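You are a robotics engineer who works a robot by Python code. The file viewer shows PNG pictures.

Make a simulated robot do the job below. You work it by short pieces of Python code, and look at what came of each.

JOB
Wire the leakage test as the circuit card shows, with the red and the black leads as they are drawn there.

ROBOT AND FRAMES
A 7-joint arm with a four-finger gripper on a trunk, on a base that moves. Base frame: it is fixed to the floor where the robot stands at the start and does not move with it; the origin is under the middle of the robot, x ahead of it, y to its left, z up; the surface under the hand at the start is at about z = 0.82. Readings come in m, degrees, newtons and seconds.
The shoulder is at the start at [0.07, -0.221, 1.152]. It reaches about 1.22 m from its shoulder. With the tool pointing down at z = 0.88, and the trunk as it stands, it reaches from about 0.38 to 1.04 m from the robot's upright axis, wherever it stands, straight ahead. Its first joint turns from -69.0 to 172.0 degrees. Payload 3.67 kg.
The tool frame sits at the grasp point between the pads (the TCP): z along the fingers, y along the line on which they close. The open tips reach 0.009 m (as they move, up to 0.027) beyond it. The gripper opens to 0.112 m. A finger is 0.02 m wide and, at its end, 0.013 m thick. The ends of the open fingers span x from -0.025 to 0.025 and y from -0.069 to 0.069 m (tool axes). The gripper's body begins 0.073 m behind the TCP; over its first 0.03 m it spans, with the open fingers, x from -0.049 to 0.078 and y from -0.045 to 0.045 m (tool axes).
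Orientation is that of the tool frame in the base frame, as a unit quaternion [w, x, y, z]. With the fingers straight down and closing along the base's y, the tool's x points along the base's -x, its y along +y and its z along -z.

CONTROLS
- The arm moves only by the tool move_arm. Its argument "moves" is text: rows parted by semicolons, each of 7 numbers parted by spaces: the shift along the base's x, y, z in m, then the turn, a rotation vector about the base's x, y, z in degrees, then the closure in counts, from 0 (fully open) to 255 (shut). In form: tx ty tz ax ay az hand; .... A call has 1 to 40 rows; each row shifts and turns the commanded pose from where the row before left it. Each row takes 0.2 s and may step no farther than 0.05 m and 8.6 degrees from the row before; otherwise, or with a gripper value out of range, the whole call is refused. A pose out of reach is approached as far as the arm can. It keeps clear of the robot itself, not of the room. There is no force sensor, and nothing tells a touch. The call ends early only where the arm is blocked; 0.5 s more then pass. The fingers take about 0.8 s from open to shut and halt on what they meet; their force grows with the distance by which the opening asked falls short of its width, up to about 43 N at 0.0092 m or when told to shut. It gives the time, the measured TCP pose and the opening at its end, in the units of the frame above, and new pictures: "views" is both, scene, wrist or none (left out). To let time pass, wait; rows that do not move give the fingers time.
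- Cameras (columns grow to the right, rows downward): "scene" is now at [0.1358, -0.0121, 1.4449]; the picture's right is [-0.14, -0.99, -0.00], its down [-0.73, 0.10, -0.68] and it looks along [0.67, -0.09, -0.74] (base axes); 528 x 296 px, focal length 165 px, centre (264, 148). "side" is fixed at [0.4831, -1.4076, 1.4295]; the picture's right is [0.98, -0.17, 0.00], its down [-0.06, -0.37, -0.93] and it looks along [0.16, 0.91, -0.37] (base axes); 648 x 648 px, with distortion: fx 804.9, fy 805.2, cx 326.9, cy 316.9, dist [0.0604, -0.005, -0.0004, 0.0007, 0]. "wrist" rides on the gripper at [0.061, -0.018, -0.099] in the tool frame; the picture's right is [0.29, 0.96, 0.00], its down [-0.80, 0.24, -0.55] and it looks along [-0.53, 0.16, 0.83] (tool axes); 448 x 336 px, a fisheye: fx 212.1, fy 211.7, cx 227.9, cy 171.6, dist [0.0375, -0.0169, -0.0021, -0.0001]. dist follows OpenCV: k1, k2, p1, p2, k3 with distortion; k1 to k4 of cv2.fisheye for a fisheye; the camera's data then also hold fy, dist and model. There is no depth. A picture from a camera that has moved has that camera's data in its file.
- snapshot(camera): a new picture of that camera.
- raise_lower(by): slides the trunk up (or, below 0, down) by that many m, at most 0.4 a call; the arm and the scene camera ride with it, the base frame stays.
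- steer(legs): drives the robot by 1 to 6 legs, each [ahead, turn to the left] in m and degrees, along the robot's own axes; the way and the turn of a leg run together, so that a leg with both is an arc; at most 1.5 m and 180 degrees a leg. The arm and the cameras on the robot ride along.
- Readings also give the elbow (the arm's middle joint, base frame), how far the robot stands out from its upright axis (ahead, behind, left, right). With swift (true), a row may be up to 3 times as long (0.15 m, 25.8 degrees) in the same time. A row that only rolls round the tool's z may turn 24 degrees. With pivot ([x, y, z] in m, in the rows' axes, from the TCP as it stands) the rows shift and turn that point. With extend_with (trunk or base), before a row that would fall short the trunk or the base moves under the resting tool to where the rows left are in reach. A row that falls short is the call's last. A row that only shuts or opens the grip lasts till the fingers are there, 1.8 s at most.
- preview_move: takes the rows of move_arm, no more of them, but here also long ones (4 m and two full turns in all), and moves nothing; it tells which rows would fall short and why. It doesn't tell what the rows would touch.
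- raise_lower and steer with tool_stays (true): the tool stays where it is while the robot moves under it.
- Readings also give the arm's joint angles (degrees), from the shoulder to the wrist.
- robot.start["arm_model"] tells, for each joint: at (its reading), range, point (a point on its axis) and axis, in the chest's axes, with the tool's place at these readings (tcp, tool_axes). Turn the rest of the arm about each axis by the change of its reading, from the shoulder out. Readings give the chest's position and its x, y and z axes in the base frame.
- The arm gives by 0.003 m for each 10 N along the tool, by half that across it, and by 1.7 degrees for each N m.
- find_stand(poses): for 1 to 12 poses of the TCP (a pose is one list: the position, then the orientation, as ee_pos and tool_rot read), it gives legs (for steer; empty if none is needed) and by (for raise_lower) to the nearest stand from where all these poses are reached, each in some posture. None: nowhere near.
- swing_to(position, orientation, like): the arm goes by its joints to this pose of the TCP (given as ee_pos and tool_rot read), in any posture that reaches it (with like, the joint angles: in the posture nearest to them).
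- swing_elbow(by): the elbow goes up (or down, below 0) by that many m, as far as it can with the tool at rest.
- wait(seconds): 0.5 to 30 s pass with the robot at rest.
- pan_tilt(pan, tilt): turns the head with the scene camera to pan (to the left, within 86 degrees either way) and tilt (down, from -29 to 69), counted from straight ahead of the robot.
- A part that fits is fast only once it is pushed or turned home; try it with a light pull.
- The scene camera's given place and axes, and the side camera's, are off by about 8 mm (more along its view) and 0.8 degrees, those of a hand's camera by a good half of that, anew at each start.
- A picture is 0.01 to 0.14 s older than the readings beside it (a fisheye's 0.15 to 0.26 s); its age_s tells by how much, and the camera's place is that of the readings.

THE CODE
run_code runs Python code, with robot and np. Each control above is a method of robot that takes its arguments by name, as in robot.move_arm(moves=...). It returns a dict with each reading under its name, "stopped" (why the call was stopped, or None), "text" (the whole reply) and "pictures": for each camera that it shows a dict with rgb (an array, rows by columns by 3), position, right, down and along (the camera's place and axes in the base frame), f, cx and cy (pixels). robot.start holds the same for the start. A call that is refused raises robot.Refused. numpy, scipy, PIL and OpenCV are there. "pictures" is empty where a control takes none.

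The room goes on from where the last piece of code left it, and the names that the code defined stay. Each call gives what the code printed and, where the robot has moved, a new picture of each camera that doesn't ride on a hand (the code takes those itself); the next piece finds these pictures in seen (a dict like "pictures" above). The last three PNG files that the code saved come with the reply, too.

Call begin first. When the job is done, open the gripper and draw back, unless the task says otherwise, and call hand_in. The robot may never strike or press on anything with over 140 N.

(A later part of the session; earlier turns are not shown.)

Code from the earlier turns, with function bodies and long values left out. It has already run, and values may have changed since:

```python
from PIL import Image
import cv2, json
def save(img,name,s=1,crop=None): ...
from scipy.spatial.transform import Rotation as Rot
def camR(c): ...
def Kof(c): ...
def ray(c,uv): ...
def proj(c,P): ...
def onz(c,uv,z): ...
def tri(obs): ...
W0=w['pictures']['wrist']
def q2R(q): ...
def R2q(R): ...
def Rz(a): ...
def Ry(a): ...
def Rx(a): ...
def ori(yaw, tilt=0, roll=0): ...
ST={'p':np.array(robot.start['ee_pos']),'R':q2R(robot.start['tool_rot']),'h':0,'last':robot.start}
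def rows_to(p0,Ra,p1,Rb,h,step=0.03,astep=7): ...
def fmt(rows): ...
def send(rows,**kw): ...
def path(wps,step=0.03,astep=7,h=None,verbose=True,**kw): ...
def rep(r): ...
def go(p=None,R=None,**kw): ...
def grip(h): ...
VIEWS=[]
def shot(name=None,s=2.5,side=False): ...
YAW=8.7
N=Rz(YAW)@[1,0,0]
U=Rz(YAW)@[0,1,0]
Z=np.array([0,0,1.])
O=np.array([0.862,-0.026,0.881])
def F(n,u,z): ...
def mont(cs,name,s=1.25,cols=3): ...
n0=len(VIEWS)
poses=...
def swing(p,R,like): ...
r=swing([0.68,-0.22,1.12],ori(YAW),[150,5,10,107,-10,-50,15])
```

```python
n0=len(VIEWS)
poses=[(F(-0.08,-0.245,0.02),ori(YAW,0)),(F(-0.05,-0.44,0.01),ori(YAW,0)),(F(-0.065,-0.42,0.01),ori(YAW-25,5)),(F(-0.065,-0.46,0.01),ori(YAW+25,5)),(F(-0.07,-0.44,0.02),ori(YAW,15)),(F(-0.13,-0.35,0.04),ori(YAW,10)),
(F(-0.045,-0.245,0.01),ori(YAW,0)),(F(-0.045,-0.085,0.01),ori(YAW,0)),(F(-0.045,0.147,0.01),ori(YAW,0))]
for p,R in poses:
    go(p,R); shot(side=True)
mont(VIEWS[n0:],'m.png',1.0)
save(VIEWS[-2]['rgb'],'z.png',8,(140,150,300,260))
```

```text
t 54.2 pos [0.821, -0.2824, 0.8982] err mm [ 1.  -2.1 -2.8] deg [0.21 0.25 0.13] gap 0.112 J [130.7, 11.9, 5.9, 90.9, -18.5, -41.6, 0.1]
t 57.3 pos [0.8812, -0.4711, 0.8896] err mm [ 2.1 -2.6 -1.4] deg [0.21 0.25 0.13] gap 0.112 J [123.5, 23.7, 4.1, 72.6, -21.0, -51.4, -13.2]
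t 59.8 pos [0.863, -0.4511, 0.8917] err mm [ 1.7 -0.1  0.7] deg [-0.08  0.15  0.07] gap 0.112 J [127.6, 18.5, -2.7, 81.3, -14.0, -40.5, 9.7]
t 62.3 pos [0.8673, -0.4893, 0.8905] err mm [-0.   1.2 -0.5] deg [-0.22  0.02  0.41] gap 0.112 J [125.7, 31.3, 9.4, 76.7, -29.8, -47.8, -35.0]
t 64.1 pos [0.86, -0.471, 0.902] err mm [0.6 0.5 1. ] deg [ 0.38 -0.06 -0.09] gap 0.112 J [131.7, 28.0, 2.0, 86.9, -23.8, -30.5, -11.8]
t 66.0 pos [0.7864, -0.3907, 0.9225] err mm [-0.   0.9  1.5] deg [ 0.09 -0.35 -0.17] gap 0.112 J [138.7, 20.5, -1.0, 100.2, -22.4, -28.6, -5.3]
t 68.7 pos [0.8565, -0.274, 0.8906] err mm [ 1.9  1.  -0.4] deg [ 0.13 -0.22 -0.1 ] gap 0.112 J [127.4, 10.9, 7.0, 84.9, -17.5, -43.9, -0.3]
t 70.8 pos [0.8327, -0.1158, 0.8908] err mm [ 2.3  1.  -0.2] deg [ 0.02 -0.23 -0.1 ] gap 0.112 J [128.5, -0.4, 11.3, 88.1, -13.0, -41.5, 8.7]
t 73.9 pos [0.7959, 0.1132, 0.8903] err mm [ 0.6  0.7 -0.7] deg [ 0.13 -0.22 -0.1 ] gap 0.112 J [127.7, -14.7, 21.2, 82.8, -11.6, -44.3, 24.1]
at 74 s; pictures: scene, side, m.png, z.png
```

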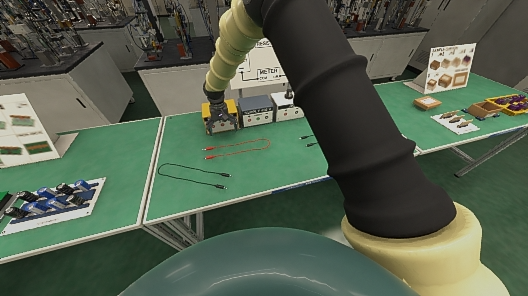

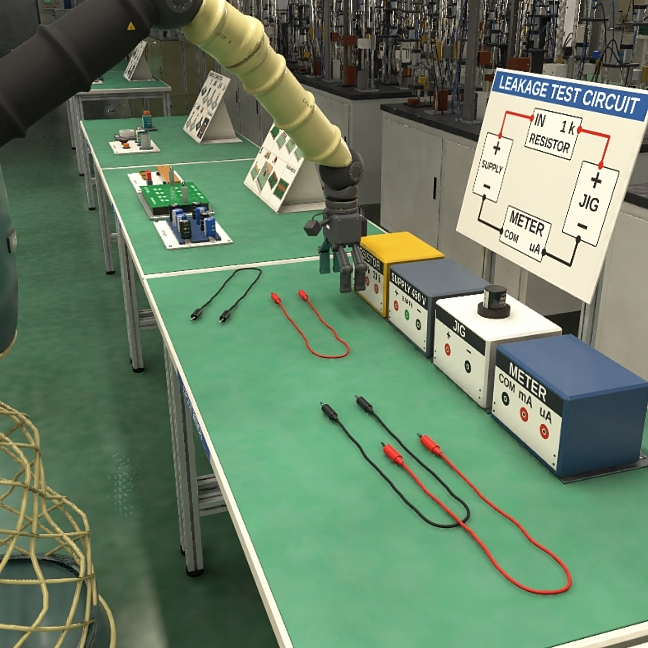

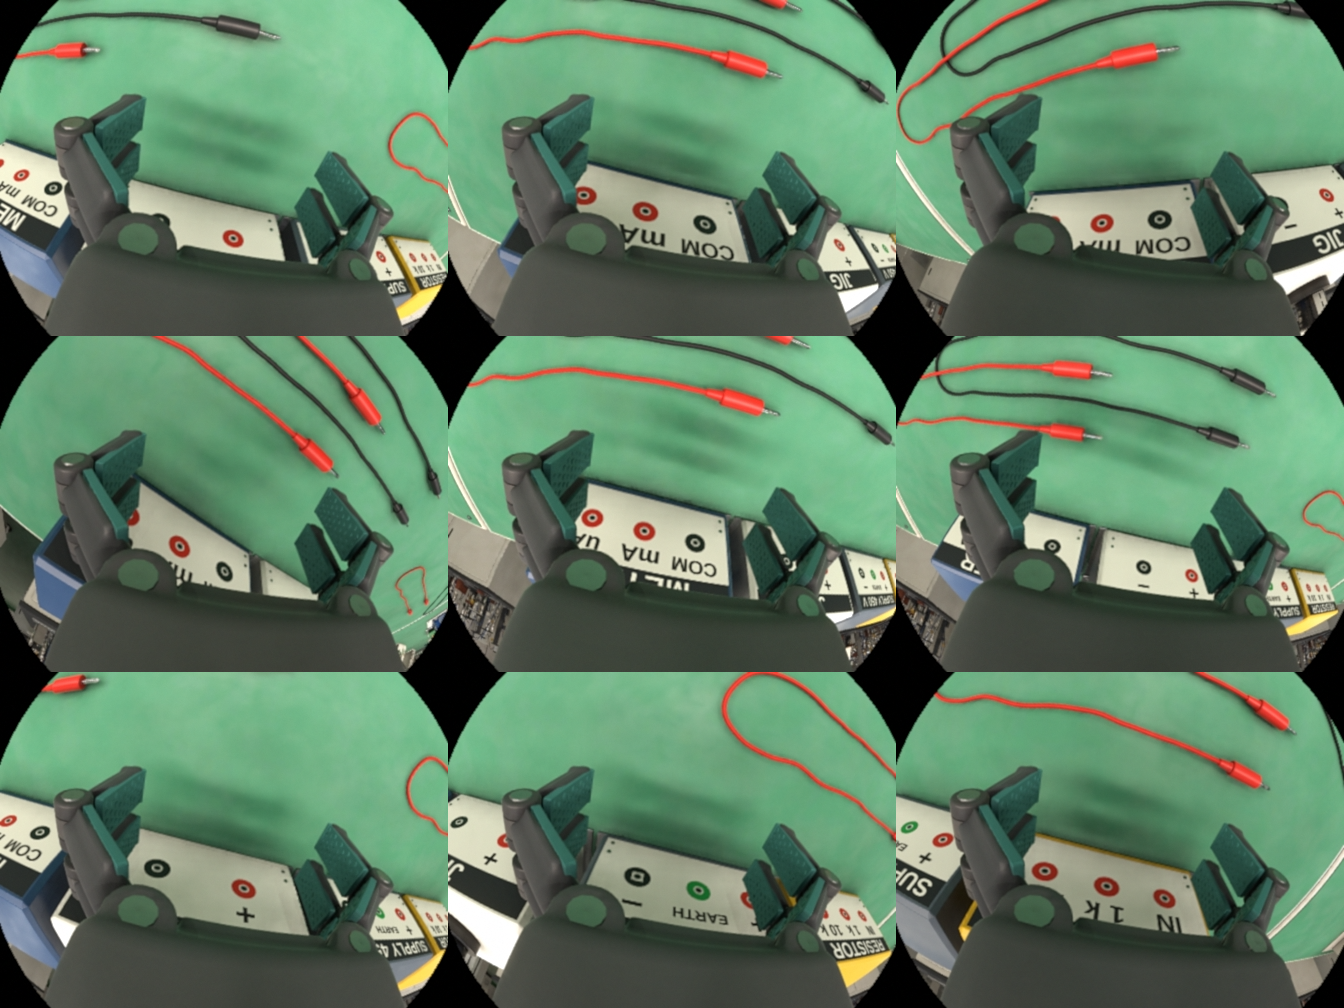

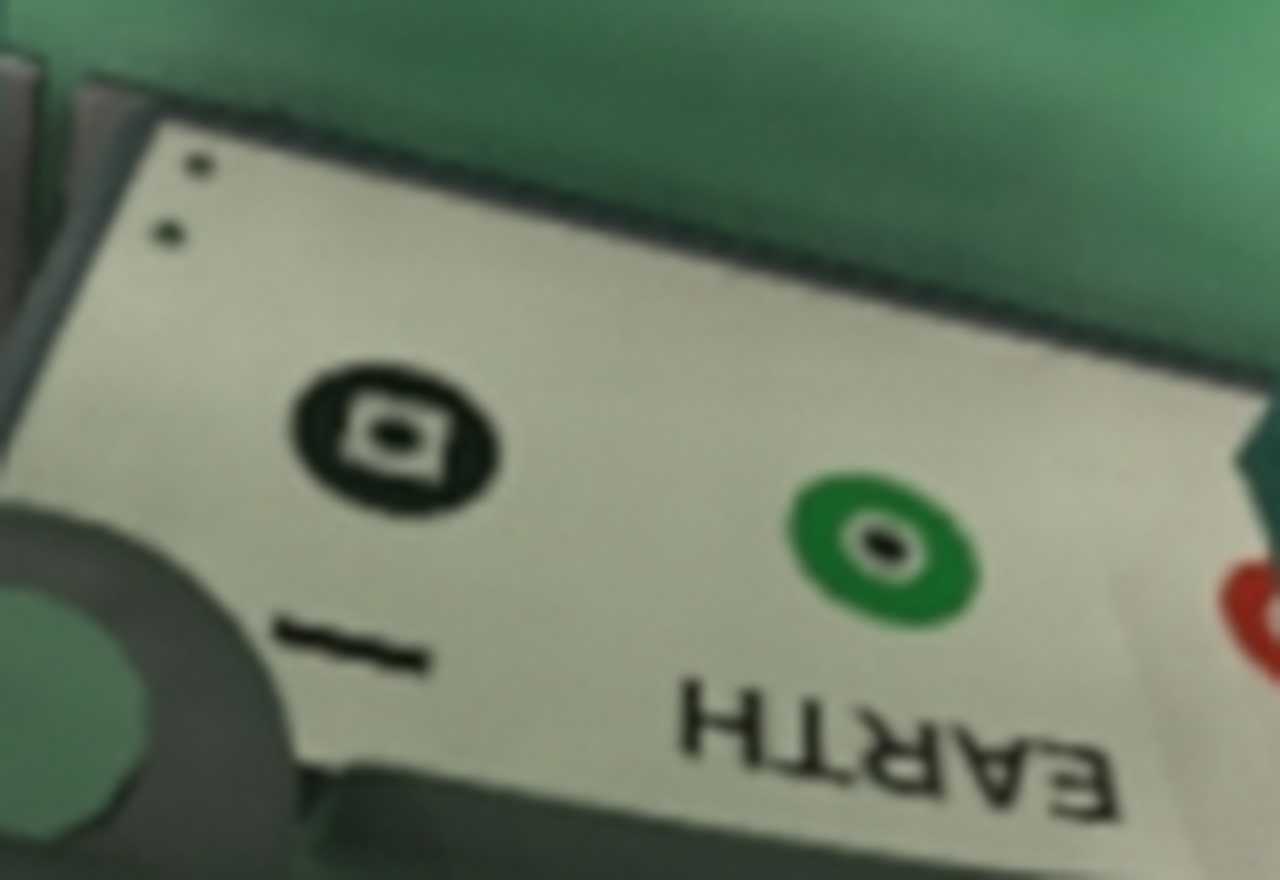

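```python
from scipy.optimize import least_squares
from scipy import ndimage as ndi
SOCK={k:F(0,u,0) for k,u in dict(RIN=0.196,R1k=0.147,R10k=0.098,Sp=0,SE=-0.048,Sm=-0.097,Jp=-0.21,Jm=-0.28,COM=-0.392,mA=-0.441,uA=-0.49).items()}
HE0p=np.mean([c['R'].T@(c['position']-c['p']) for c in VIEWS],0)
HE0R=Rot.from_matrix([c['R'].T@camR(c) for c in VIEWS]).mean().as_matrix()
print(HE0p,HE0R)
print('noise',np.std([c['R'].T@(c['position']-c['p']) for c in VIEWS],0), np.std([Rot.from_matrix(HE0R.T@c['R'].T@camR(c)).as_rotvec(degrees=True) for c in VIEWS],0))
HE=np.zeros(6)
def cal(c,he=None):
    he=HE if he is None else he
    # tool pose from the picture's camera data (finer digits than the quaternion)
    Rt=Rot.from_matrix(camR(c)).as_matrix()@HE0R.T; pt=c['p']
    Rc=Rt@Rot.from_rotvec(he[3:]).as_matrix()@HE0R; pc=pt+Rt@(HE0p+he[:3])
    d=dict(c); d.update(position=pc,right=Rc[:,0],down=Rc[:,1],along=Rc[:,2],Rt=Rt); return d
def rect(c,P,a,b,half=(0.02,0.02),res=0.00025,interp=cv2.INTER_CUBIC):
    xs=np.arange(-half[0],half[0]+res/2,res); ys=np.arange(-half[1],half[1]+res/2,res)
    X,Y=np.meshgrid(xs,ys); Q=P+X[...,None]*a+Y[...,None]*b
    uv=proj(c,Q.reshape(-1,3)).reshape(X.shape+(2,)).astype(np.float32)
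    return cv2.remap(c['rgb'],uv[...,0],uv[...,1],interp),xs,ys
def findsock(c,P,half=0.024):
    uv=proj(c,P)[0]
    if not(15<uv[0]<433 and 15<uv[1]<290) or np.linalg.norm(P-c['position'])>0.33: return None
    im,xs,ys=rect(c,P,-U,-Z,(half,half))
    g=im.min(2).astype(float); bg=np.percentile(g,75); fg=np.percentile(g,4)
    if bg<90: return None
    m=ndi.binary_fill_holes(g<(bg+fg)/2); lab,n=ndi.label(m); best=None
    for i in range(1,n+1):
        yy,xx=np.nonzero(lab==i); A=len(xx)*0.0625; r=np.sqrt(A/np.pi)
        if not 8<r<12.5: continue
        if xx.min()==0 or yy.min()==0 or xx.max()==len(xs)-1 or yy.max()==len(ys)-1: continue
        cont=max(cv2.findContours((lab==i).astype(np.uint8),cv2.RETR_EXTERNAL,cv2.CHAIN_APPROX_NONE)[0],key=len)[:,0]
        rr=np.hypot(cont[:,0]-xx.mean(),cont[:,1]-yy.mean())*0.25
        if rr.std()>0.55: continue
        Q=P-U*np.interp(xx.mean(),np.arange(len(xs)),xs)-Z*np.interp(yy.mean(),np.arange(len(ys)),ys)
        best=(proj(c,Q)[0],r,rr.std(),Q)
    return best
def detect(views):
    obs=[]
    for c in views:
        cc=cal(c)
        for k,P in SOCK.items():
            b=findsock(cc,P)
            if b: obs.append((c['id'],k,b[0],b[1]))
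    return obs
OBS=detect(VIEWS); print(len(OBS)); from collections import Counter; print(Counter(o[1] for o in OBS))
def bundle(OBS):
    keys=list(SOCK); ids=sorted(set(o[0] for o in OBS))
    def res(x):
        he=x[:6]; cs={i:cal(VIEWS[i],he) for i in ids}; P=x[6:].reshape(-1,3)
        return np.concatenate([proj(cs[i],P[keys.index(k)])[0]-uv for i,k,uv,_ in OBS]+[he[:3]/0.01,he[3:]/0.02,(P-np.array(list(SOCK.values()))).ravel()/0.1])
    s=least_squares(res,np.r_[HE,np.array(list(SOCK.values())).ravel()],loss='soft_l1',f_scale=0.5,x_scale=0.001)
    r=s.fun[:2*len(OBS)].reshape(-1,2); cov=np.linalg.inv(s.jac.T@s.jac)*r.var()
    return s.x[:6],dict(zip(keys,s.x[6:].reshape(-1,3))),r,np.sqrt(np.diag(cov))
for it in range(2):
    HE,SOCK,r,sd=bundle(OBS)
    print('HE',HE[:3]*1000,np.degrees(HE[3:]),'rms',r.std(),'sd',sd[:3]*1000,np.degrees(sd[3:6]))
    if it==0: OBS=detect(VIEWS); print(len(OBS))
for i,(k,P) in enumerate(SOCK.items()): print(k,P,((P-O)@np.array([N,U,Z]).T*1000).round(1),(sd[6+3*i:9+3*i]*1000).round(2))
for i in sorted(set(o[0] for o in OBS)): print(i,[(o[1],tuple(rr.round(1))) for o,rr in zip(OBS,r) if o[0]==i].__repr__().replace('np.float64',''))
print(np.mean([o[3] for o in OBS]))
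```

```text
[ 0.0609 -0.0189 -0.0993] [[ 0.2882 -0.7973 -0.5304]
 [ 0.9576  0.2399  0.1598]
 [-0.0002 -0.5539  0.8326]]
noise [0.001  0.0008 0.0009] [0.0766 0.078  0.0881]
75
Counter({'SE': 10, 'Sp': 8, 'Jm': 8, 'R1k': 8, 'Jp': 8, 'COM': 8, 'RIN': 7, 'Sm': 6, 'R10k': 6, 'mA': 5, 'uA': 1})
HE [ 1.8486 -0.6043 -3.8713] [ 0.1674 -0.0605 -0.0806] rms 0.5638511015209514 sd [0.6247 0.629  0.7527] [0.1018 0.174  0.0927]
83
HE [ 1.6753 -0.2793 -3.9013] [ 0.2099 -0.0536 -0.1043] rms 0.5862927642833319 sd [0.6324 0.5512 0.795 ] [0.0852 0.1769 0.08  ]
RIN [0.8432 0.1727 0.8751] [ 11.5 199.2  -5.9] [0.85 0.77 0.91]
R1k [0.8505 0.1232 0.8751] [ 11.2 149.2  -5.9] [0.76 0.62 0.87]
R10k [0.8564 0.0736 0.8761] [ 9.6 99.3 -4.9] [0.77 0.56 1.03]
Sp [ 0.8712 -0.025   0.8756] [ 9.2 -0.4 -5.4] [0.61 0.57 0.92]
SE [ 0.8788 -0.0742  0.8751] [  9.3 -50.2  -5.9] [0.64 0.55 0.92]
Sm [ 0.886  -0.1238  0.8751] [   8.9 -100.3   -5.9] [1.01 0.59 1.13]
Jp [ 0.9032 -0.2378  0.8745] [   8.7 -215.6   -6.5] [0.67 0.65 0.93]
Jm [ 0.9139 -0.3074  0.8735] [   8.7 -286.    -7.5] [0.82 0.69 1.16]
COM [ 0.9294 -0.4214  0.8748] [   6.8 -401.1   -6.2] [0.62 0.56 0.89]
mA [ 0.9365 -0.4709  0.8748] [   6.4 -451.1   -6.2] [0.81 0.59 1.05]
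uA [ 0.9348 -0.5191  0.8804] [  -2.6 -498.4   -0.6] [48.71  5.05 32.25]
2 [('Sp', ((0.1), (1.6))), ('SE', ((0.1), (1.7))), ('Jm', ((0.2), (1.6)))]
3 [('Sp', ((-0.7), (-0.8))), ('SE', ((-0.8), (-1.1))), ('Sm', ((-1.1), (-1.0))), ('Jm', ((-0.3), (-1.4)))]
4 [('RIN', ((0.7), (0.3))), ('R1k', ((0.9), (0.4))), ('R10k', ((0.8), (0.8))), ('Sm', ((0.8), (0.3)))]
5 [('RIN', ((-0.1), (-0.7))), ('R1k', ((0.0), (-0.5))), ('R10k', ((0.1), (-0.4))), ('SE', ((0.6), (-0.0)))]
6 [('RIN', ((-0.5), (-0.0))), ('R1k', ((-0.7), (0.1))), ('SE', ((-0.7), (0.2)))]
7 [('RIN', ((-0.1), (-0.3))), ('R1k', ((-0.2), (-0.3))), ('R10k', ((0.0), (-0.3))), ('SE', ((0.1), (-0.2)))]
8 [('RIN', ((0.0), (-0.0))), ('R1k', ((0.2), (-0.1))), ('Sp', ((0.4), (-0.5)))]
9 [('RIN', ((-0.2), (1.3))), ('R1k', ((-0.4), (1.4))), ('R10k', ((-0.8), (1.1)))]
10 [('RIN', ((-0.3), (0.1))), ('Sp', ((0.2), (0.3))), ('SE', ((0.3), (0.3))), ('Sm', ((0.1), (0.4))), ('Jp', ((0.4), (0.5)))]
11 [('R1k', ((0.0), (-0.7))), ('Sp', ((-0.1), (-0.5))), ('SE', ((-0.1), (-0.5))), ('Sm', ((-0.5), (-0.3)))]
12 [('R10k', ((-0.2), (-0.1))), ('Sp', ((-0.8), (-0.3))), ('SE', ((-1.0), (-0.5))), ('Jp', ((-0.6), (-0.2)))]
13 [('Sp', ((0.2), (0.3))), ('SE', ((0.2), (0.2))), ('Sm', ((-0.1), (0.2)))]
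14 [('Sp', ((0.0), (0.5))), ('Jp', ((-1.0), (0.6))), ('Jm', ((-0.7), (0.3))), ('COM', ((-0.4), (0.8)))]
15 [('SE', ((-0.1), (1.3))), ('Jp', ((-1.0), (1.6))), ('Jm', ((-0.7), (1.1)))]
16 [('SE', ((0.8), (-0.6))), ('Sm', ((0.7), (-0.5))), ('Jp', ((0.5), (-0.8))), ('Jm', ((0.4), (-1.4))), ('COM', ((0.2), (-0.7)))]
17 [('Jp', ((0.4), (-0.5))), ('COM', ((0.2), (-0.4))), ('mA', ((0.1), (-0.4)))]
18 [('Jp', ((-0.2), (-0.2))), ('COM', ((0.4), (-0.1))), ('mA', ((0.5), (-0.0)))]
19 [('Jp', ((-0.2), (-0.4))), ('COM', ((-0.0), (-0.4))), ('mA', ((-0.0), (-0.3)))]
20 [('COM', ((-0.3), (0.3))), ('mA', ((-0.4), (0.5)))]
21 [('COM', ((-0.2), (0.0))), ('mA', ((-0.3), (0.1))), ('uA', ((-0.0), (-0.0)))]
22 [('Jp', ((0.5), (-0.4))), ('Jm', ((0.2), (-0.7)))]
23 [('Sp', ((1.2), (0.0))), ('Jp', ((1.2), (0.5))), ('Jm', ((1.0), (0.3))), ('COM', ((-0.0), (0.6)))]
24 [('R1k', ((-0.2), (0.1))), ('SE', ((0.5), (0.2))), ('Sm', ((0.2), (0.3)))]
25 [('RIN', ((0.5), (-0.0))), ('R1k', ((0.2), (0.1))), ('R10k', ((-0.0), (-0.2))), ('Sp', ((-0.2), (-0.1)))]
10.122363665021181
at 74 s; pictures: none, as the robot has not moved
```

```python
WT=[1,0,0,1,0]
def toolpose(c):
    Rc=Rot.from_matrix(camR(c)).as_matrix()@HE0R.T
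    pc=c['position']-Rc@HE0p
    p=WT[0]*c['p']+WT[1]*pc+WT[2]*c['cmd'][0]
    R=Rot.from_matrix([Rc,c['cmd'][1],c['R']]).mean([WT[3]+1e-9,WT[4]+1e-9,(WT[5] if len(WT)>5 else 0)+1e-9]).as_matrix()
    return p,R
def cal(c,he=None):
    he=HE if he is None else he
    key=tuple(WT)
    if c.get('_k')!=key: c['_tp']=toolpose(c); c['_k']=key
    pt,Rt=c['_tp']
    Rc=Rt@Rot.from_rotvec(he[3:]).as_matrix()@HE0R; pc=pt+Rt@(HE0p+he[:3])
    d=dict(c); d.update(position=pc,right=Rc[:,0],down=Rc[:,1],along=Rc[:,2],Rt=Rt,pt=pt); return d
for WT in ([1,0,0,1,0],[0,1,0,1,0],[0,0,1,1,0],[0,0,1,0,1],[.5,.5,0,1,0],[1/3,1/3,1/3,.5,.5],[0,1,0,0,1],[0,.5,.5,.5,.5]):
    he,so,r,sd=bundle(OBS); print(WT,'rms',r.std().round(3),he[:3]*1000,np.degrees(he[3:]))
WT=[0,1,0,1,0]
for c in VIEWS: 
    p,R=toolpose(c); print(c['id'],((c['p']-c['cmd'][0])*1000).round(1),((p-c['cmd'][0])*1000).round(1),Rot.from_matrix(R@c['cmd'][1].T).as_rotvec(degrees=True).round(2))
```

```text
[1, 0, 0, 1, 0] rms 0.586 [ 1.6752 -0.2791 -3.9014] [ 0.2099 -0.0536 -0.1043]
[0, 1, 0, 1, 0] rms 0.623 [ 0.7286 -1.9139 -3.213 ] [ 0.2002 -0.1037 -0.1577]
[0, 0, 1, 1, 0] rms 0.967 [ 1.3103 -0.6533 -5.8878] [ 0.1733 -0.0786 -0.0571]
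[0, 0, 1, 0, 1] rms 0.963 [ 1.42   -0.658  -6.1894] [ 0.1079 -0.0611 -0.0752]
[0.5, 0.5, 0, 1, 0] rms 0.425 [ 1.1969 -1.2768 -3.8484] [ 0.2207 -0.0912 -0.12  ]
[0.3333333333333333, 0.3333333333333333, 0.3333333333333333, 0.5, 0.5] rms 0.477 [ 1.272  -1.1101 -4.7696] [ 0.1527 -0.0872 -0.0965]
[0, 1, 0, 0, 1] rms 0.662 [ 0.969  -2.0649 -3.5762] [ 0.177  -0.1353 -0.1539]
[0, 0.5, 0.5, 0.5, 0.5] rms 0.618 [ 0.8961 -1.3643 -4.9528] [ 0.1495 -0.0356 -0.0969]
0 [0.6 1.4 0.6] [1.2 1.6 1.4] [-0.18 -0.11 -0.07]
1 [0.7 1.6 0.6] [1.3 1.9 1.4] [-0.14 -0.07 -0.06]
2 [-0.7 -0.1 -0.6] [1.2 0.9 0.7] [-0.05  0.01  0.  ]
3 [0.7 1.1 0.1] [-0.4  0.2 -1.3] [0.23 0.16 0.19]
4 [ 0.5 -1.  -0.4] [ 1.9 -1.8 -2. ] [0.08 0.16 0.07]
5 [-0.2 -0.7  0.1] [ 0.2  0.2 -0.6] [ 0.2  -0.05 -0.03]
6 [-0.2  0.2 -1.2] [-0.3  0.7  0.1] [ 0.2   0.17 -0.06]
7 [-0.4 -0.2 -0.3] [-1.6 -1.3 -1. ] [ 0.04  0.13 -0.21]
8 [-0.7 -1.5  0. ] [ 0.6 -1.2 -0.8] [-0.13  0.04  0.04]
9 [-1.5 -0.1 -1. ] [-0.6  0.4 -0.3] [0.02 0.22 0.27]
10 [-0.1  0.9 -0.9] [ 0.6  1.5 -1.8] [-0.04  0.03 -0.01]
11 [ 0.3  0.8 -0.7] [-1.4  0.9  0.2] [-0.03 -0.04  0.13]
12 [-0.7  2.9  1.2] [-0.6  1.1  1. ] [-0.28 -0.11 -0.23]
13 [ 0.8 -0.  -1.2] [ 0.3  0.8 -1.9] [0.14 0.14 0.07]
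14 [-1.9 -0.4 -1.2] [-1.1 -1.5  0.4] [-0.07 -0.14 -0.04]
15 [-2.9  0.9 -1.1] [-1.2 -0.5 -0.3] [0.04 0.08 0.16]
16 [-0.1 -1.6 -0.4] [ 0.  -1.9 -1.4] [-0.08  0.23  0.13]
17 [ 0.8 -2.  -2.6] [ 0.6 -2.7 -3.4] [0.06 0.17 0.11]
18 [ 2.  -2.3 -1.1] [ 0.9 -0.6 -0.2] [0.2  0.22 0.25]
19 [ 1.7 -0.1  0.5] [2.8 0.6 0. ] [-0.08  0.21  0.07]
20 [-0.   1.4 -0.2] [ 0.1  0.9 -0.5] [-0.15  0.09 -0.03]
21 [0.6 1.  1.1] [-0.6 -0.   1.3] [ 0.26 -0.15 -0.11]
22 [-0.   1.2  1.8] [-0.2  1.8  0.9] [-0.1  -0.27 -0.33]
23 [ 1.8  0.8 -0.2] [2.  2.6 0.5] [ 0.18 -0.13 -0.11]
24 [ 2.7  1.3 -0.2] [ 2.   0.6 -0.1] [ 0.1  -0.16 -0.08]
25 [ 0.6  0.6 -0.7] [ 0.2  0.8 -0.8] [ 0.09 -0.17 -0.16]
at 74 s; pictures: none, as the robot has not moved
```

```python
WT=[.5,.5,0,.7,.3]
def cal(c,he=None,dp=None):
    he=HE if he is None else he
    key=tuple(WT)
    if c.get('_k')!=key: c['_tp']=toolpose(c); c['_k']=key
    pt,Rt=c['_tp']
    if dp is None: dp=c.get('dp',np.zeros(6))
    pt=pt+dp[:3]; Rt=Rot.from_rotvec(dp[3:]).as_matrix()@Rt
    Rc=Rt@Rot.from_rotvec(he[3:]).as_matrix()@HE0R; pc=pt+Rt@(HE0p+he[:3])
    d=dict(c); d.update(position=pc,right=Rc[:,0],down=Rc[:,1],along=Rc[:,2],Rt=Rt,pt=pt); return d
def bundle2(OBS):
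    keys=list(SOCK); ids=sorted(set(o[0] for o in OBS)); nk=len(keys)
    grp={i:[(keys.index(o[1]),o[2]) for o in OBS if o[0]==i] for i in ids}
    def unpack(x):
        yaw=x[6]; n=np.array([np.cos(yaw),np.sin(yaw),0]); u=np.array([-n[1],n[0],0])
        P=O+x[7]*n+x[8]*Z+x[9:9+nk,None]*u
        return x[:6],P,x[9+nk:].reshape(-1,6)
    def res(x):
        he,P,D=unpack(x); out=[]
        for j,i in enumerate(ids):
            cc=cal(VIEWS[i],he,D[j]); out.append((proj(cc,P[[g[0] for g in grp[i]]])-np.array([g[1] for g in grp[i]])).ravel()/0.12)
        return np.concatenate(out+[(D[:,:3]/0.0005).ravel(),(D[:,3:]/np.radians(0.08)).ravel(),he[:3]/0.004,he[3:]/0.008])
    x0=np.r_[HE,np.radians(YAW),0.009,-0.006,[(SOCK[k]-O)@U for k in keys],np.zeros(6*len(ids))]
    s=least_squares(res,x0,x_scale=0.001)
    cov=np.linalg.inv(s.jac.T@s.jac); he,P,D=unpack(s.x)
    print('px rms',(s.fun[:2*len(OBS)]*0.12).std(),'D sd',D.std(0),'yaw',np.degrees(s.x[6]),'u',s.x[9:9+nk]*1000,'sd',np.sqrt(np.diag(cov))[:10]*1000)
    return he,dict(zip(keys,P)),dict(zip(ids,D)),np.degrees(s.x[6])
HE,SOCK,D,yaw=bundle2(OBS)
print(HE[:3]*1000,np.degrees(HE[3:]))
for i in D: VIEWS[i]['dp']=D[i]
YAW=yaw; N=Rz(YAW)@[1,0,0]; U=Rz(YAW)@[0,1,0]
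for k in SOCK: print(k,SOCK[k])
# plugs of the middle red lead
go([0.74,0.13,0.96],ori(YAW))
go([0.70,0.19,0.92],ori(90)); a=shot('w1.png')
go([0.70,0.19,0.90],ori(45)); b=shot('w2.png')
```

```text
px rms 0.027044629187115896 D sd [0.0003 0.0005 0.0004 0.0007 0.0002 0.0006] yaw 8.246589386656723 u [ 198.7318  148.7636   98.793    -1.1934  -51.1923 -101.1902 -216.3245
 -286.3397 -401.4317 -451.4626 -501.4729] sd [0.4245 0.426  0.6071 0.467  1.3701 0.6568 0.6872 0.3815 0.6182 0.4611]
[ 1.261  -0.8243 -3.861 ] [ 0.2726 -0.0949 -0.1158]
RIN [0.8438 0.1722 0.8749]
R1k [0.851  0.1227 0.8749]
R10k [0.8582 0.0733 0.8749]
Sp [ 0.8725 -0.0257  0.8749]
SE [ 0.8797 -0.0752  0.8749]
Sm [ 0.8868 -0.1246  0.8749]
Jp [ 0.9033 -0.2386  0.8749]
Jm [ 0.9134 -0.3079  0.8749]
COM [ 0.9299 -0.4218  0.8749]
mA [ 0.9371 -0.4713  0.8749]
uA [ 0.9442 -0.5208  0.8749]
t 75.7 pos [0.7407, 0.1307, 0.9591] err mm [ 0.7  0.7 -0.9] deg [ 0.23  0.02 -0.22] gap 0.112 J [136.8, -14.4, 25.3, 90.4, -10.2, -45.3, 27.1]
t 78.5 pos [0.7001, 0.192, 0.9208] err mm [0.1 2.  0.8] deg [-0.08 -0.08  0.24] gap 0.112 J [127.8, -8.4, 40.6, 91.2, -37.0, -47.9, -30.5]
t 80.8 pos [0.7013, 0.1911, 0.8994] err mm [ 1.3  1.1 -0.6] deg [ 0.21  0.09 -0.08] gap 0.112 J [131.2, -15.5, 32.1, 90.9, -21.6, -42.2, 4.0]
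at 81 s; pictures: scene, side, w1.png, w2.png
```

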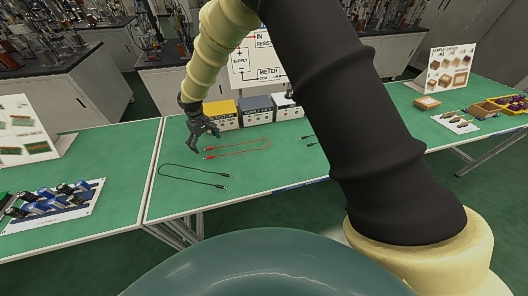

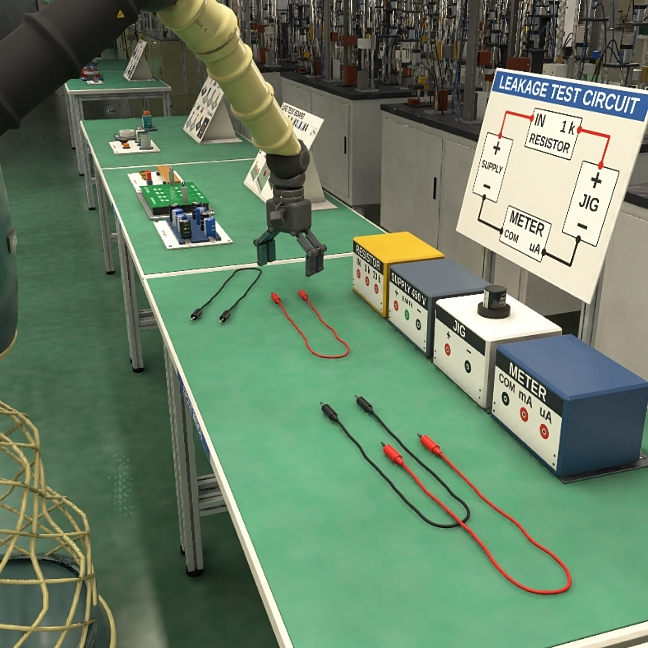

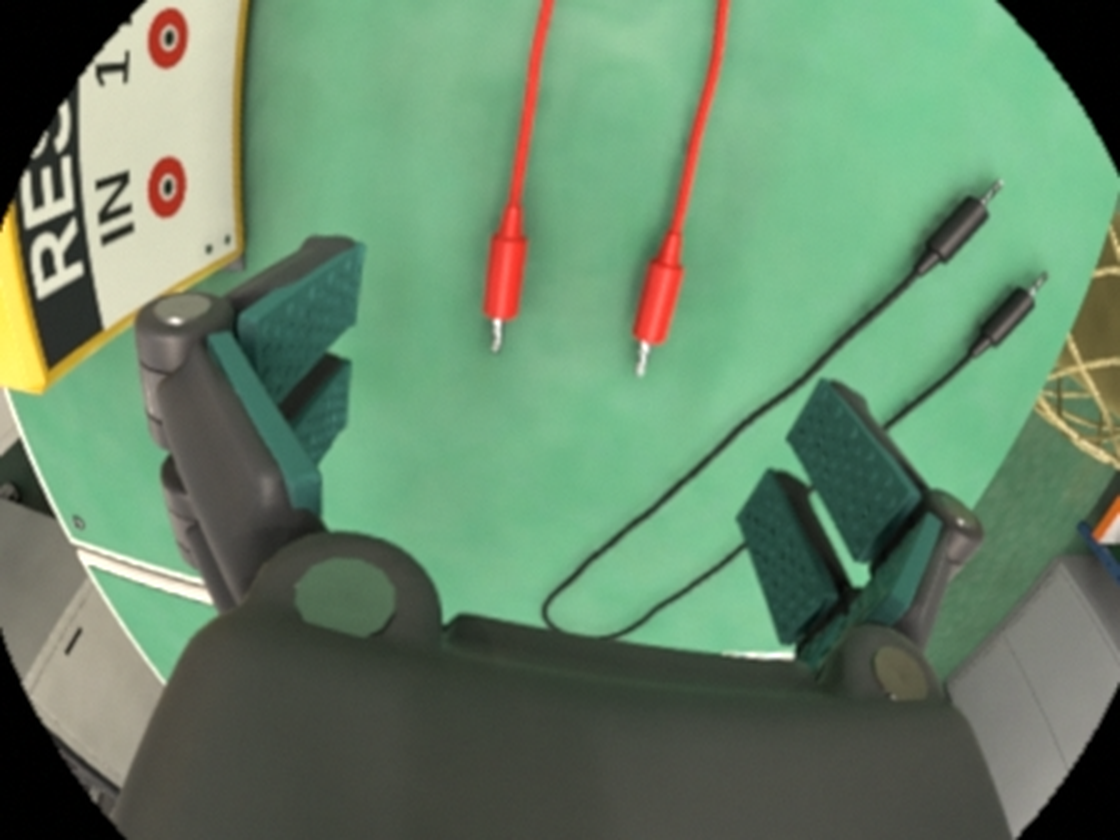

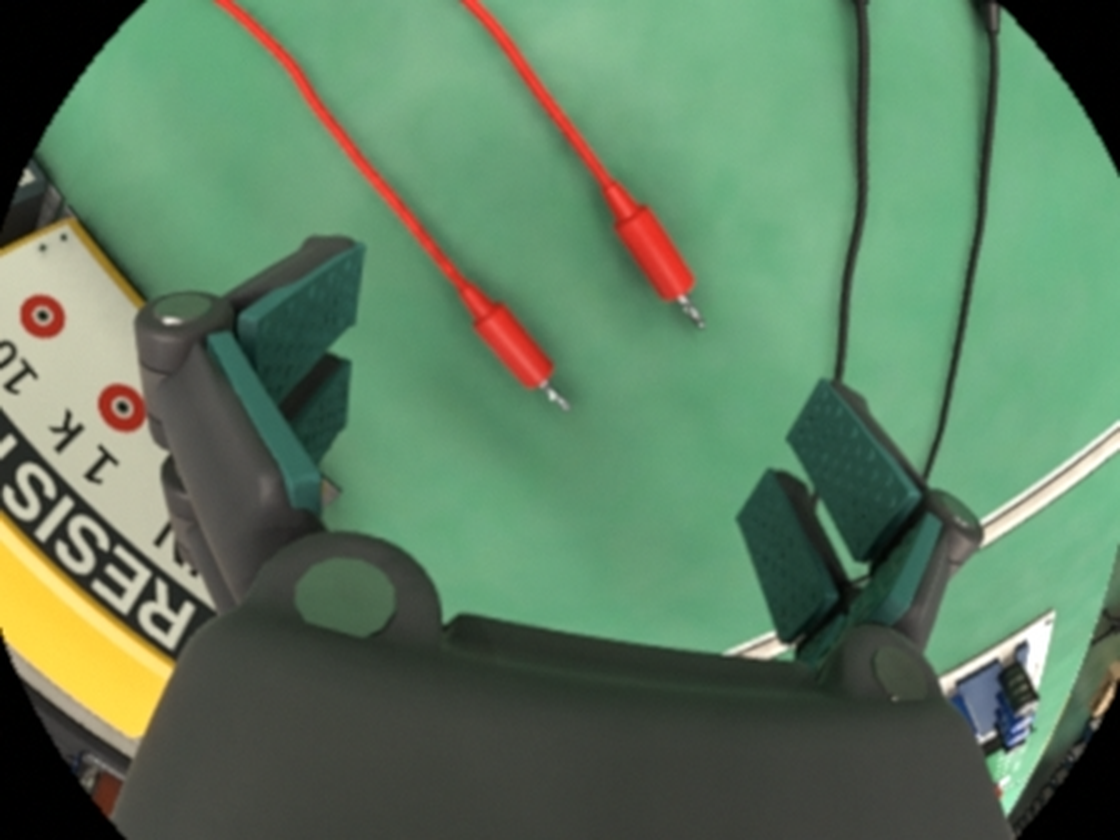

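```python
go([0.70,0.195,0.885],ori(0)); c2=shot()
go([0.70,0.17,0.90],ori(125)); c3=shot()
go([0.68,0.21,0.885],ori(90)); c4=shot()
PV=[a,b,c2,c3,c4]
X_=np.array([1.,0,0]);Y_=np.array([0,1.,0])
for z in (0.826,):
    ims=[rect(cal(c),np.array([0.70,0.195,z]),X_,-Y_,(0.05,0.05),0.00025)[0] for c in PV]
    mont(ims,'m.png',1.1)
```

```text
t 83.0 pos [0.7023, 0.1958, 0.8846] err mm [ 2.3  0.8 -0.4] deg [ 0.11  0.23 -0.23] gap 0.112 J [129.1, -15.3, 32.8, 90.2, -24.5, -41.9, 51.3]
t 87.6 pos [0.7004, 0.1697, 0.9006] err mm [ 0.4 -0.3  0.6] deg [-0.15 -0.05  0.08] gap 0.112 J [117.3, 1.9, 52.3, 92.8, -58.9, -56.5, -53.2]
t 89.6 pos [0.6814, 0.21, 0.8851] err mm [1.4 0.  0.1] deg [-0.24  0.24 -0.4 ] gap 0.112 J [120.3, -5.5, 47.5, 91.5, -51.0, -51.1, -19.1]
at 90 s; pictures: scene, side, m.png
```

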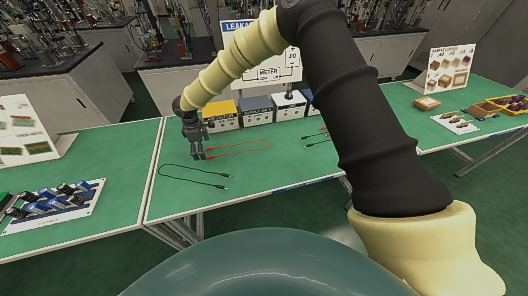

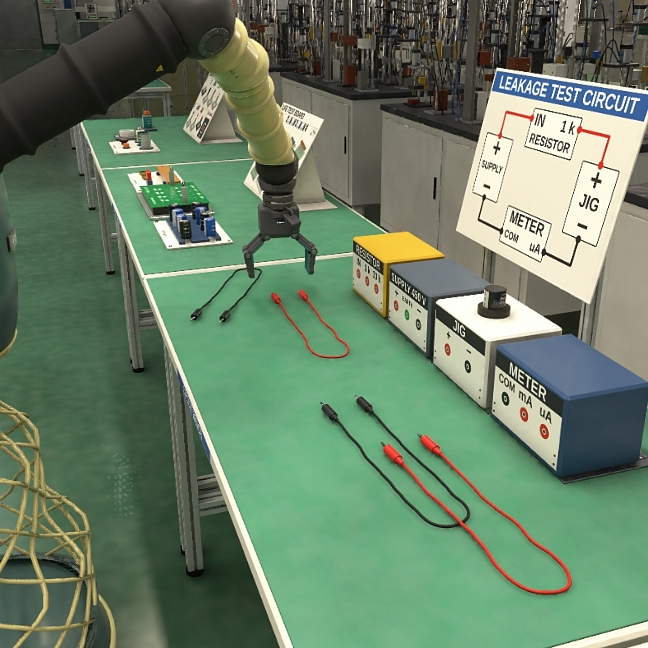

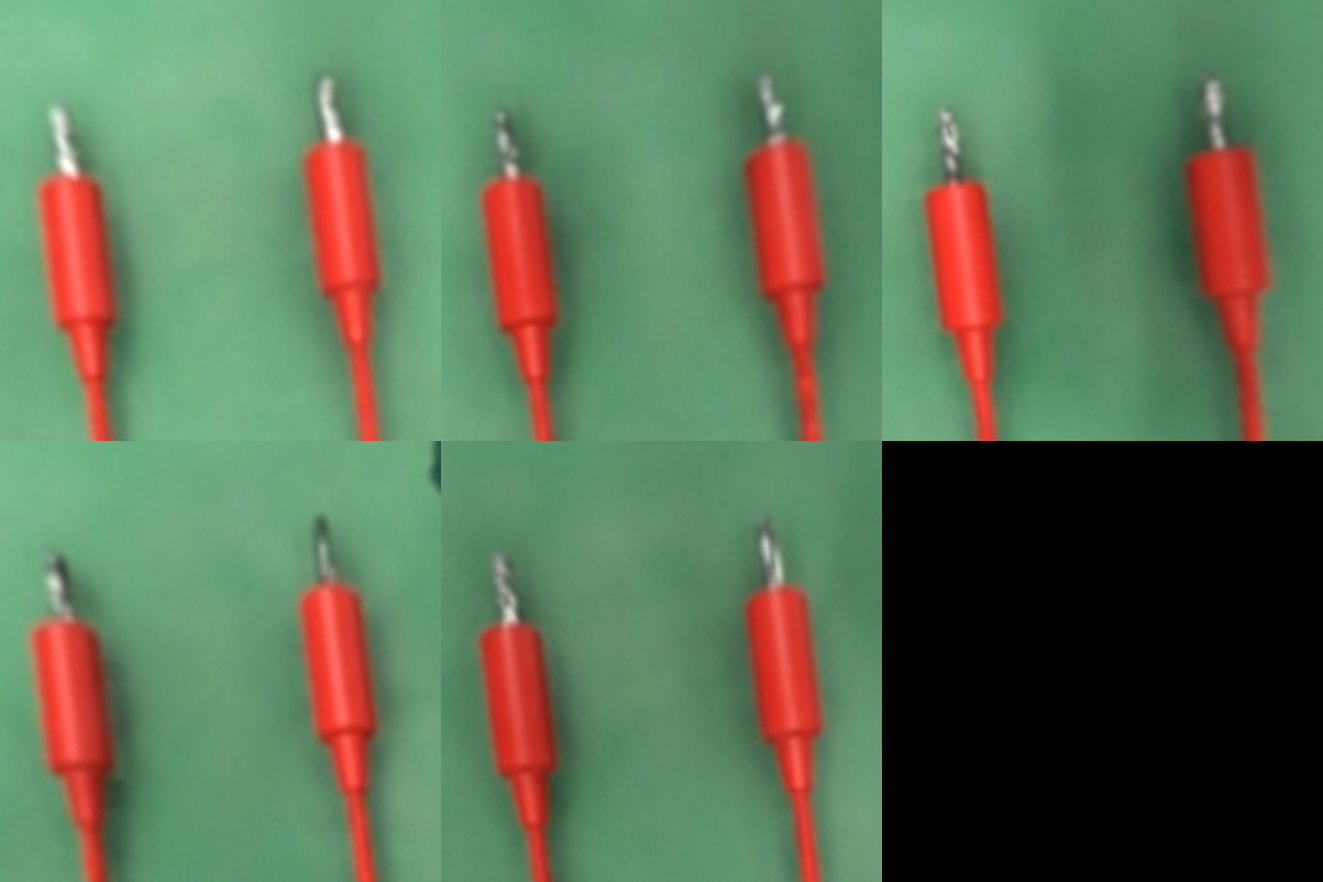

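```python
LB,RB,LP=0.033,0.0065,0.017
def dirv(yaw,pitch=0): 
    y,p=np.radians([yaw,pitch]); return np.array([np.cos(y)*np.cos(p),np.sin(y)*np.cos(p),np.sin(p)])
def circ(C,d,r,n=48):
    e1=np.cross(d,[0.01,0.02,1.]); e1/=np.linalg.norm(e1); e2=np.cross(d,e1); t=np.linspace(0,2*np.pi,n,endpoint=False)
    return C+r*(np.cos(t)[:,None]*e1+np.sin(t)[:,None]*e2)
def hull(c,parts,d):
    P=np.vstack([circ(C,d,r) for C,r in parts]); uv=proj(c,P).astype(np.float32)
    return cv2.convexHull(uv)[:,0].astype(float)
def sdist(poly,pts):
    a=poly; b=np.roll(poly,-1,0); e=b-a; w=pts[:,None]-a[None]
    t=np.clip((w*e).sum(2)/np.maximum((e*e).sum(1),1e-12),0,1); dd=np.linalg.norm(w-t[...,None]*e,axis=2).min(1)
    cr=e[None,:,0]*w[...,1]-e[None,:,1]*w[...,0]; ins=(cr>=0).all(1)|(cr<=0).all(1)
    return np.where(ins,-dd,dd)
def plugparts(S,d,lb=None,rb=None):
    lb=lb or LB; rb=rb or RB
    return dict(body=[(S,rb-0.0006),(S-0.0006*d,rb),(S-(lb-0.0006)*d,rb),(S-lb*d,rb-0.0006)],pin=[(S,0.002),(S+(LP-0.002)*d,0.002),(S+LP*d,0.001)],rel=[(S-lb*d,0.0042),(S-(lb+0.013)*d,0.0026)])
def feat(c,col):
    f=c['rgb'].astype(float)
    return f[...,0]-f[...,1] if col=='r' else -(f[...,1]-0.6*f[...,0])
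def edges(c,S,d,col,rng=3.0):
    pp=plugparts(S,d); H=hull(c,pp['body'],d); Hp=hull(c,pp['pin'],d); Hr=hull(c,pp['rel'],d)
    cl=np.vstack([H,H[:1]]); s=np.r_[0,np.cumsum(np.linalg.norm(np.diff(cl,axis=0),axis=1))]; t=np.arange(0,s[-1],1.0)
    at=lambda t: np.c_[np.interp(t%s[-1],s,cl[:,0]),np.interp(t%s[-1],s,cl[:,1])]
    P=at(t); T=at(t+0.7)-at(t-0.7); T/=np.linalg.norm(T,axis=1)[:,None]; Nn=np.c_[T[:,1],-T[:,0]]
    Nn*=np.sign(((P-H.mean(0))*Nn).sum(1))[:,None]
    ok=(sdist(Hp,P+Nn)>1.2)&(sdist(Hr,P+Nn)>1.2); f=feat(c,col); o=np.arange(-rng,rng+.01,0.1); out=[]
    for p,n in zip(P[ok],Nn[ok]):
        q=p+o[:,None]*n; v=ndi.map_coordinates(f,[q[:,1],q[:,0]],order=3,prefilter=False,mode='nearest'); g=-np.gradient(v); i=g.argmax()
        if 2<i<len(o)-3 and g[i]>(1.5 if col=='r' else 0.8):
            wgt=np.clip(g-0.5*g[i],0,None)*(abs(o-o[i])<1.5); out.append(p+n*(wgt*o).sum()/wgt.sum())
    return np.array(out).reshape(-1,2)
def fitplug(cs,S,yaw,col,pitch=0,dims=False,zprior=(0.8265,0.003),pprior=3,its=4,verbose=True):
    global LB,RB
    x=np.r_[S,yaw,pitch,LB,RB]; cs=[cal(c) for c in cs]; x0=x.copy()
    for it in range(its):
        E=[edges(c,x[:3],dirv(x[3],x[4]),col,5 if it<its-2 else 2.5) for c in cs]
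        def res(x):
            d=dirv(x[3],x[4]); pp=plugparts(x[:3],d,x[5],x[6])['body']
            r=[sdist(hull(c,pp,d),e)/0.4 for c,e in zip(cs,E) if len(e)]
            k=0.01 if dims else 1e-5
            return np.concatenate(r+[[3*(x[2]-zprior[0])/zprior[1],3*(x[4]-pitch)/pprior,(x[5]-x0[5])/k,(x[6]-x0[6])/k]])
        s=least_squares(res,x,loss='soft_l1',x_scale=[.001,.001,.001,1,1,.001,.001],diff_step=None,jac=lambda x:np.array([(res(x+dx)-res(x-dx))/(2*dx.sum()) for dx in np.diag([1e-4,1e-4,1e-4,.1,.1,1e-4,1e-4])]).T)
        x=s.x
        if dims: LB,RB=x[5],x[6]
    if verbose: print('plug S',x[:3],'yaw %.1f pitch %.1f'%(x[3],x[4]),'LB %.4f RB %.4f'%(x[5],x[6]),'n',[len(e) for e in E],'rms px %.2f'%(s.fun[:-4].std()*0.4))
    return x[:3],x[3],x[4]
def overlay(c,S,d,s=8,half=(40,40),extra=[],centre=None):
    uv=proj(c,S-0.008*d)[0] if centre is None else centre; x0,y0=int(uv[0]-half[0]),int(uv[1]-half[1])
    im=np.array(Image.fromarray(c['rgb']).crop((x0,y0,x0+2*half[0],y0+2*half[1])).resize((2*half[0]*s,2*half[1]*s),Image.BICUBIC))
    tf=lambda H:np.round(((H-[x0,y0]+0.5)*s-0.5)*16).astype(np.int32)
    for k,p in plugparts(S,d).items(): cv2.polylines(im,[tf(hull(c,p,d))],True,(255,255,0),1,cv2.LINE_AA,4)
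    for P in extra: cv2.polylines(im,[tf(proj(c,P))],True,(0,255,255),1,cv2.LINE_AA,4)
    return im
A1=fitplug(PV,[0.7255,0.2135,0.826],96,'r',dims=True,zprior=(0.826,0.02))
A2=fitplug(PV,[0.665,0.205,0.826],96,'r',dims=True,zprior=(0.826,0.02))
mont([overlay(cal(c),A1[0],dirv(*A1[1:]),5) for c in PV],'m.png',1)
W0c=dict(W0); 
for nm,pl in dict(redA=[(765,295),(700,277),(590,261),(545,245),(515,241),(485,255),(474,278),(485,298),(520,311),(550,310),(590,319),(640,321),(700,338),(745,348)],blkA=[(262,181),(200,189),(175,189),(130,200),(98,208),(87,222),(92,245),(108,257),(150,250),(205,241),(270,237)],redB=[(160,224),(100,234),(65,243),(42,245),(35,265),(42,288),(55,292),(100,279),(168,273)],blkC=[(823,138),(870,195),(905,240),(930,272),(952,302),(956,325),(945,345),(930,350),(912,335),(870,285),(830,232),(782,182)]).items():
    P=onz(W0,np.array(pl)/2.5-0.3,0.823); print(nm,np.linalg.norm(np.diff(P,axis=0),axis=1).sum().round(3),P[:,:2].round(2).tolist())
```

```text
plug S [0.7254 0.2088 0.8278] yaw 97.1 pitch -1.3 LB 0.0308 RB 0.0067 n [72, 79, 82, 81, 92] rms px 0.29
plug S [0.6658 0.2012 0.8282] yaw 97.5 pitch -1.2 LB 0.0308 RB 0.0067 n [73, 84, 97, 75, 92] rms px 0.32
redA 0.604 [[0.67, 0.16], [0.68, 0.09], [0.7, -0.01], [0.69, -0.06], [0.7, -0.09], [0.72, -0.11], [0.74, -0.12], [0.76, -0.1], [0.76, -0.06], [0.75, -0.04], [0.75, 0.0], [0.74, 0.05], [0.74, 0.12], [0.73, 0.17]]
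blkA 0.584 [[0.69, -0.35], [0.71, -0.43], [0.71, -0.46], [0.73, -0.53], [0.75, -0.59], [0.76, -0.61], [0.79, -0.6], [0.81, -0.57], [0.79, -0.5], [0.76, -0.42], [0.75, -0.33]]
redB 0.572 [[0.75, -0.48], [0.78, -0.59], [0.8, -0.66], [0.8, -0.71], [0.84, -0.74], [0.87, -0.72], [0.87, -0.69], [0.84, -0.59], [0.81, -0.47]]
blkC 0.61 [[0.51, 0.15], [0.53, 0.22], [0.56, 0.29], [0.58, 0.34], [0.59, 0.39], [0.61, 0.41], [0.64, 0.41], [0.66, 0.39], [0.65, 0.36], [0.62, 0.27], [0.59, 0.2], [0.56, 0.13]]
at 90 s; pictures: m.png
```

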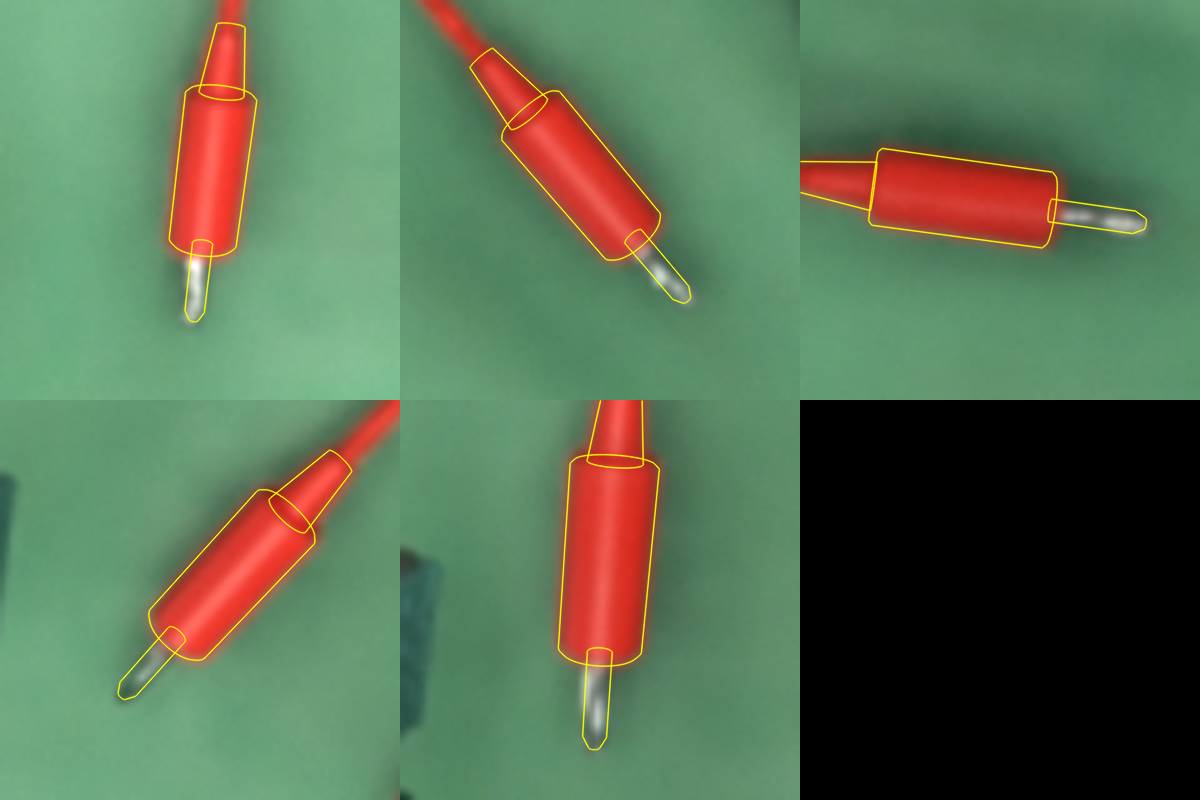

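```python
def toolcam(c):
    Rc=Rot.from_rotvec(HE[3:]).as_matrix()@HE0R
    d=dict(c); d.update(position=HE0p+HE[:3],right=Rc[:,0],down=Rc[:,1],along=Rc[:,2]); return d
tc=toolcam(VIEWS[1])
ex=[np.array([[x0,y,0.026],[x1,y,0.026],[x1,y,-0.01],[x0,y,-0.01]]) for x0,x1 in((0.005,0.025),(-0.025,-0.005)) for y in(0.0055,-0.0055)]
def dens(P,n=10): return np.vstack([np.linspace(P[i],P[(i+1)%len(P)],n) for i in range(len(P))])
im=overlay(tc,np.array([-0.031,0,0.021]),np.array([-1.,0,0]),8,(60,70),extra=[dens(e) for e in ex],centre=(228,165))
save(im,'z.png')
for uv,x in (((628,293),0.025),((607,352),0.005),((591,393),-0.005),((572,435),-0.025),((584,278),0.025)):
    d=ray(tc,np.array(uv)/2.5-0.3)[0]; p=tc['position']; print(p+d*(x-p[0])/d[0])
```

```text
[0.025  0.0059 0.0231]
[0.005  0.0075 0.0298]
[-0.005   0.0059  0.0228]
[-0.025   0.0065  0.0307]
[ 0.025  -0.0056  0.0246]
at 90 s; pictures: z.png
```

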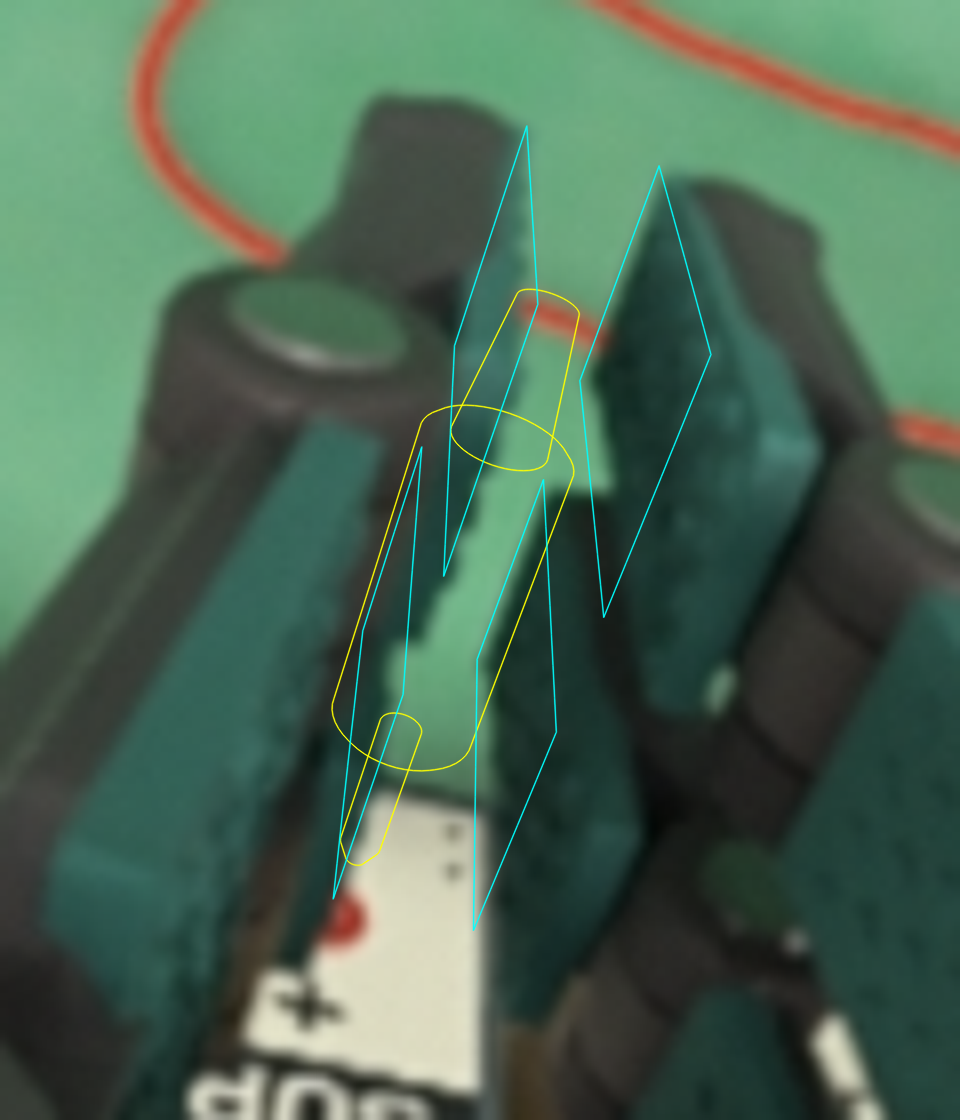

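```python
LB,RB=0.0315,0.0068
XS=-0.030; ZG=0.8492
def graspPose(pl): 
    d=dirv(pl[1]); p=pl[0]+XS*d; p[2]=ZG; return p,ori(pl[1])
def intool(c,S,d):
    cc=cal(c); return cc['Rt'].T@(S-cc['pt']),cc['Rt'].T@d
p,R=graspPose(A1)
go(p+[0,0,0.035],R,h=170)
go(p+[0,0,0.012],R,step=0.008); c=shot()
pl=fitplug([c],A1[0],A1[1],'r',zprior=(0.828,0.0003),pprior=0.5)
print(intool(c,pl[0],dirv(pl[1])))
save(overlay(cal(c),pl[0],dirv(pl[1]),6,(80,80)),'z.png')
```

```text
t 91.0 pos [0.7305, 0.1779, 0.8839] err mm [ 1.4 -1.2 -0.3] deg [-0.1   0.24  0.24] gap 0.0373 J [117.4, -1.9, 47.7, 87.2, -52.7, -54.3, -31.4]
t 92.1 pos [0.7322, 0.1789, 0.8614] err mm [ 3.1 -0.2  0.2] deg [-0.17  0.15  0.08] gap 0.0373 J [115.9, -2.6, 46.9, 86.8, -53.7, -53.1, -30.9]
plug S [0.7261 0.2081 0.8279] yaw 97.0 pitch -0.0 LB 0.0315 RB 0.0068 n [96] rms px 0.13
(array([-0.0301,  0.0021,  0.0329]), array([-1.    , -0.0024, -0.0008]))
at 93 s; pictures: scene, side, z.png
```

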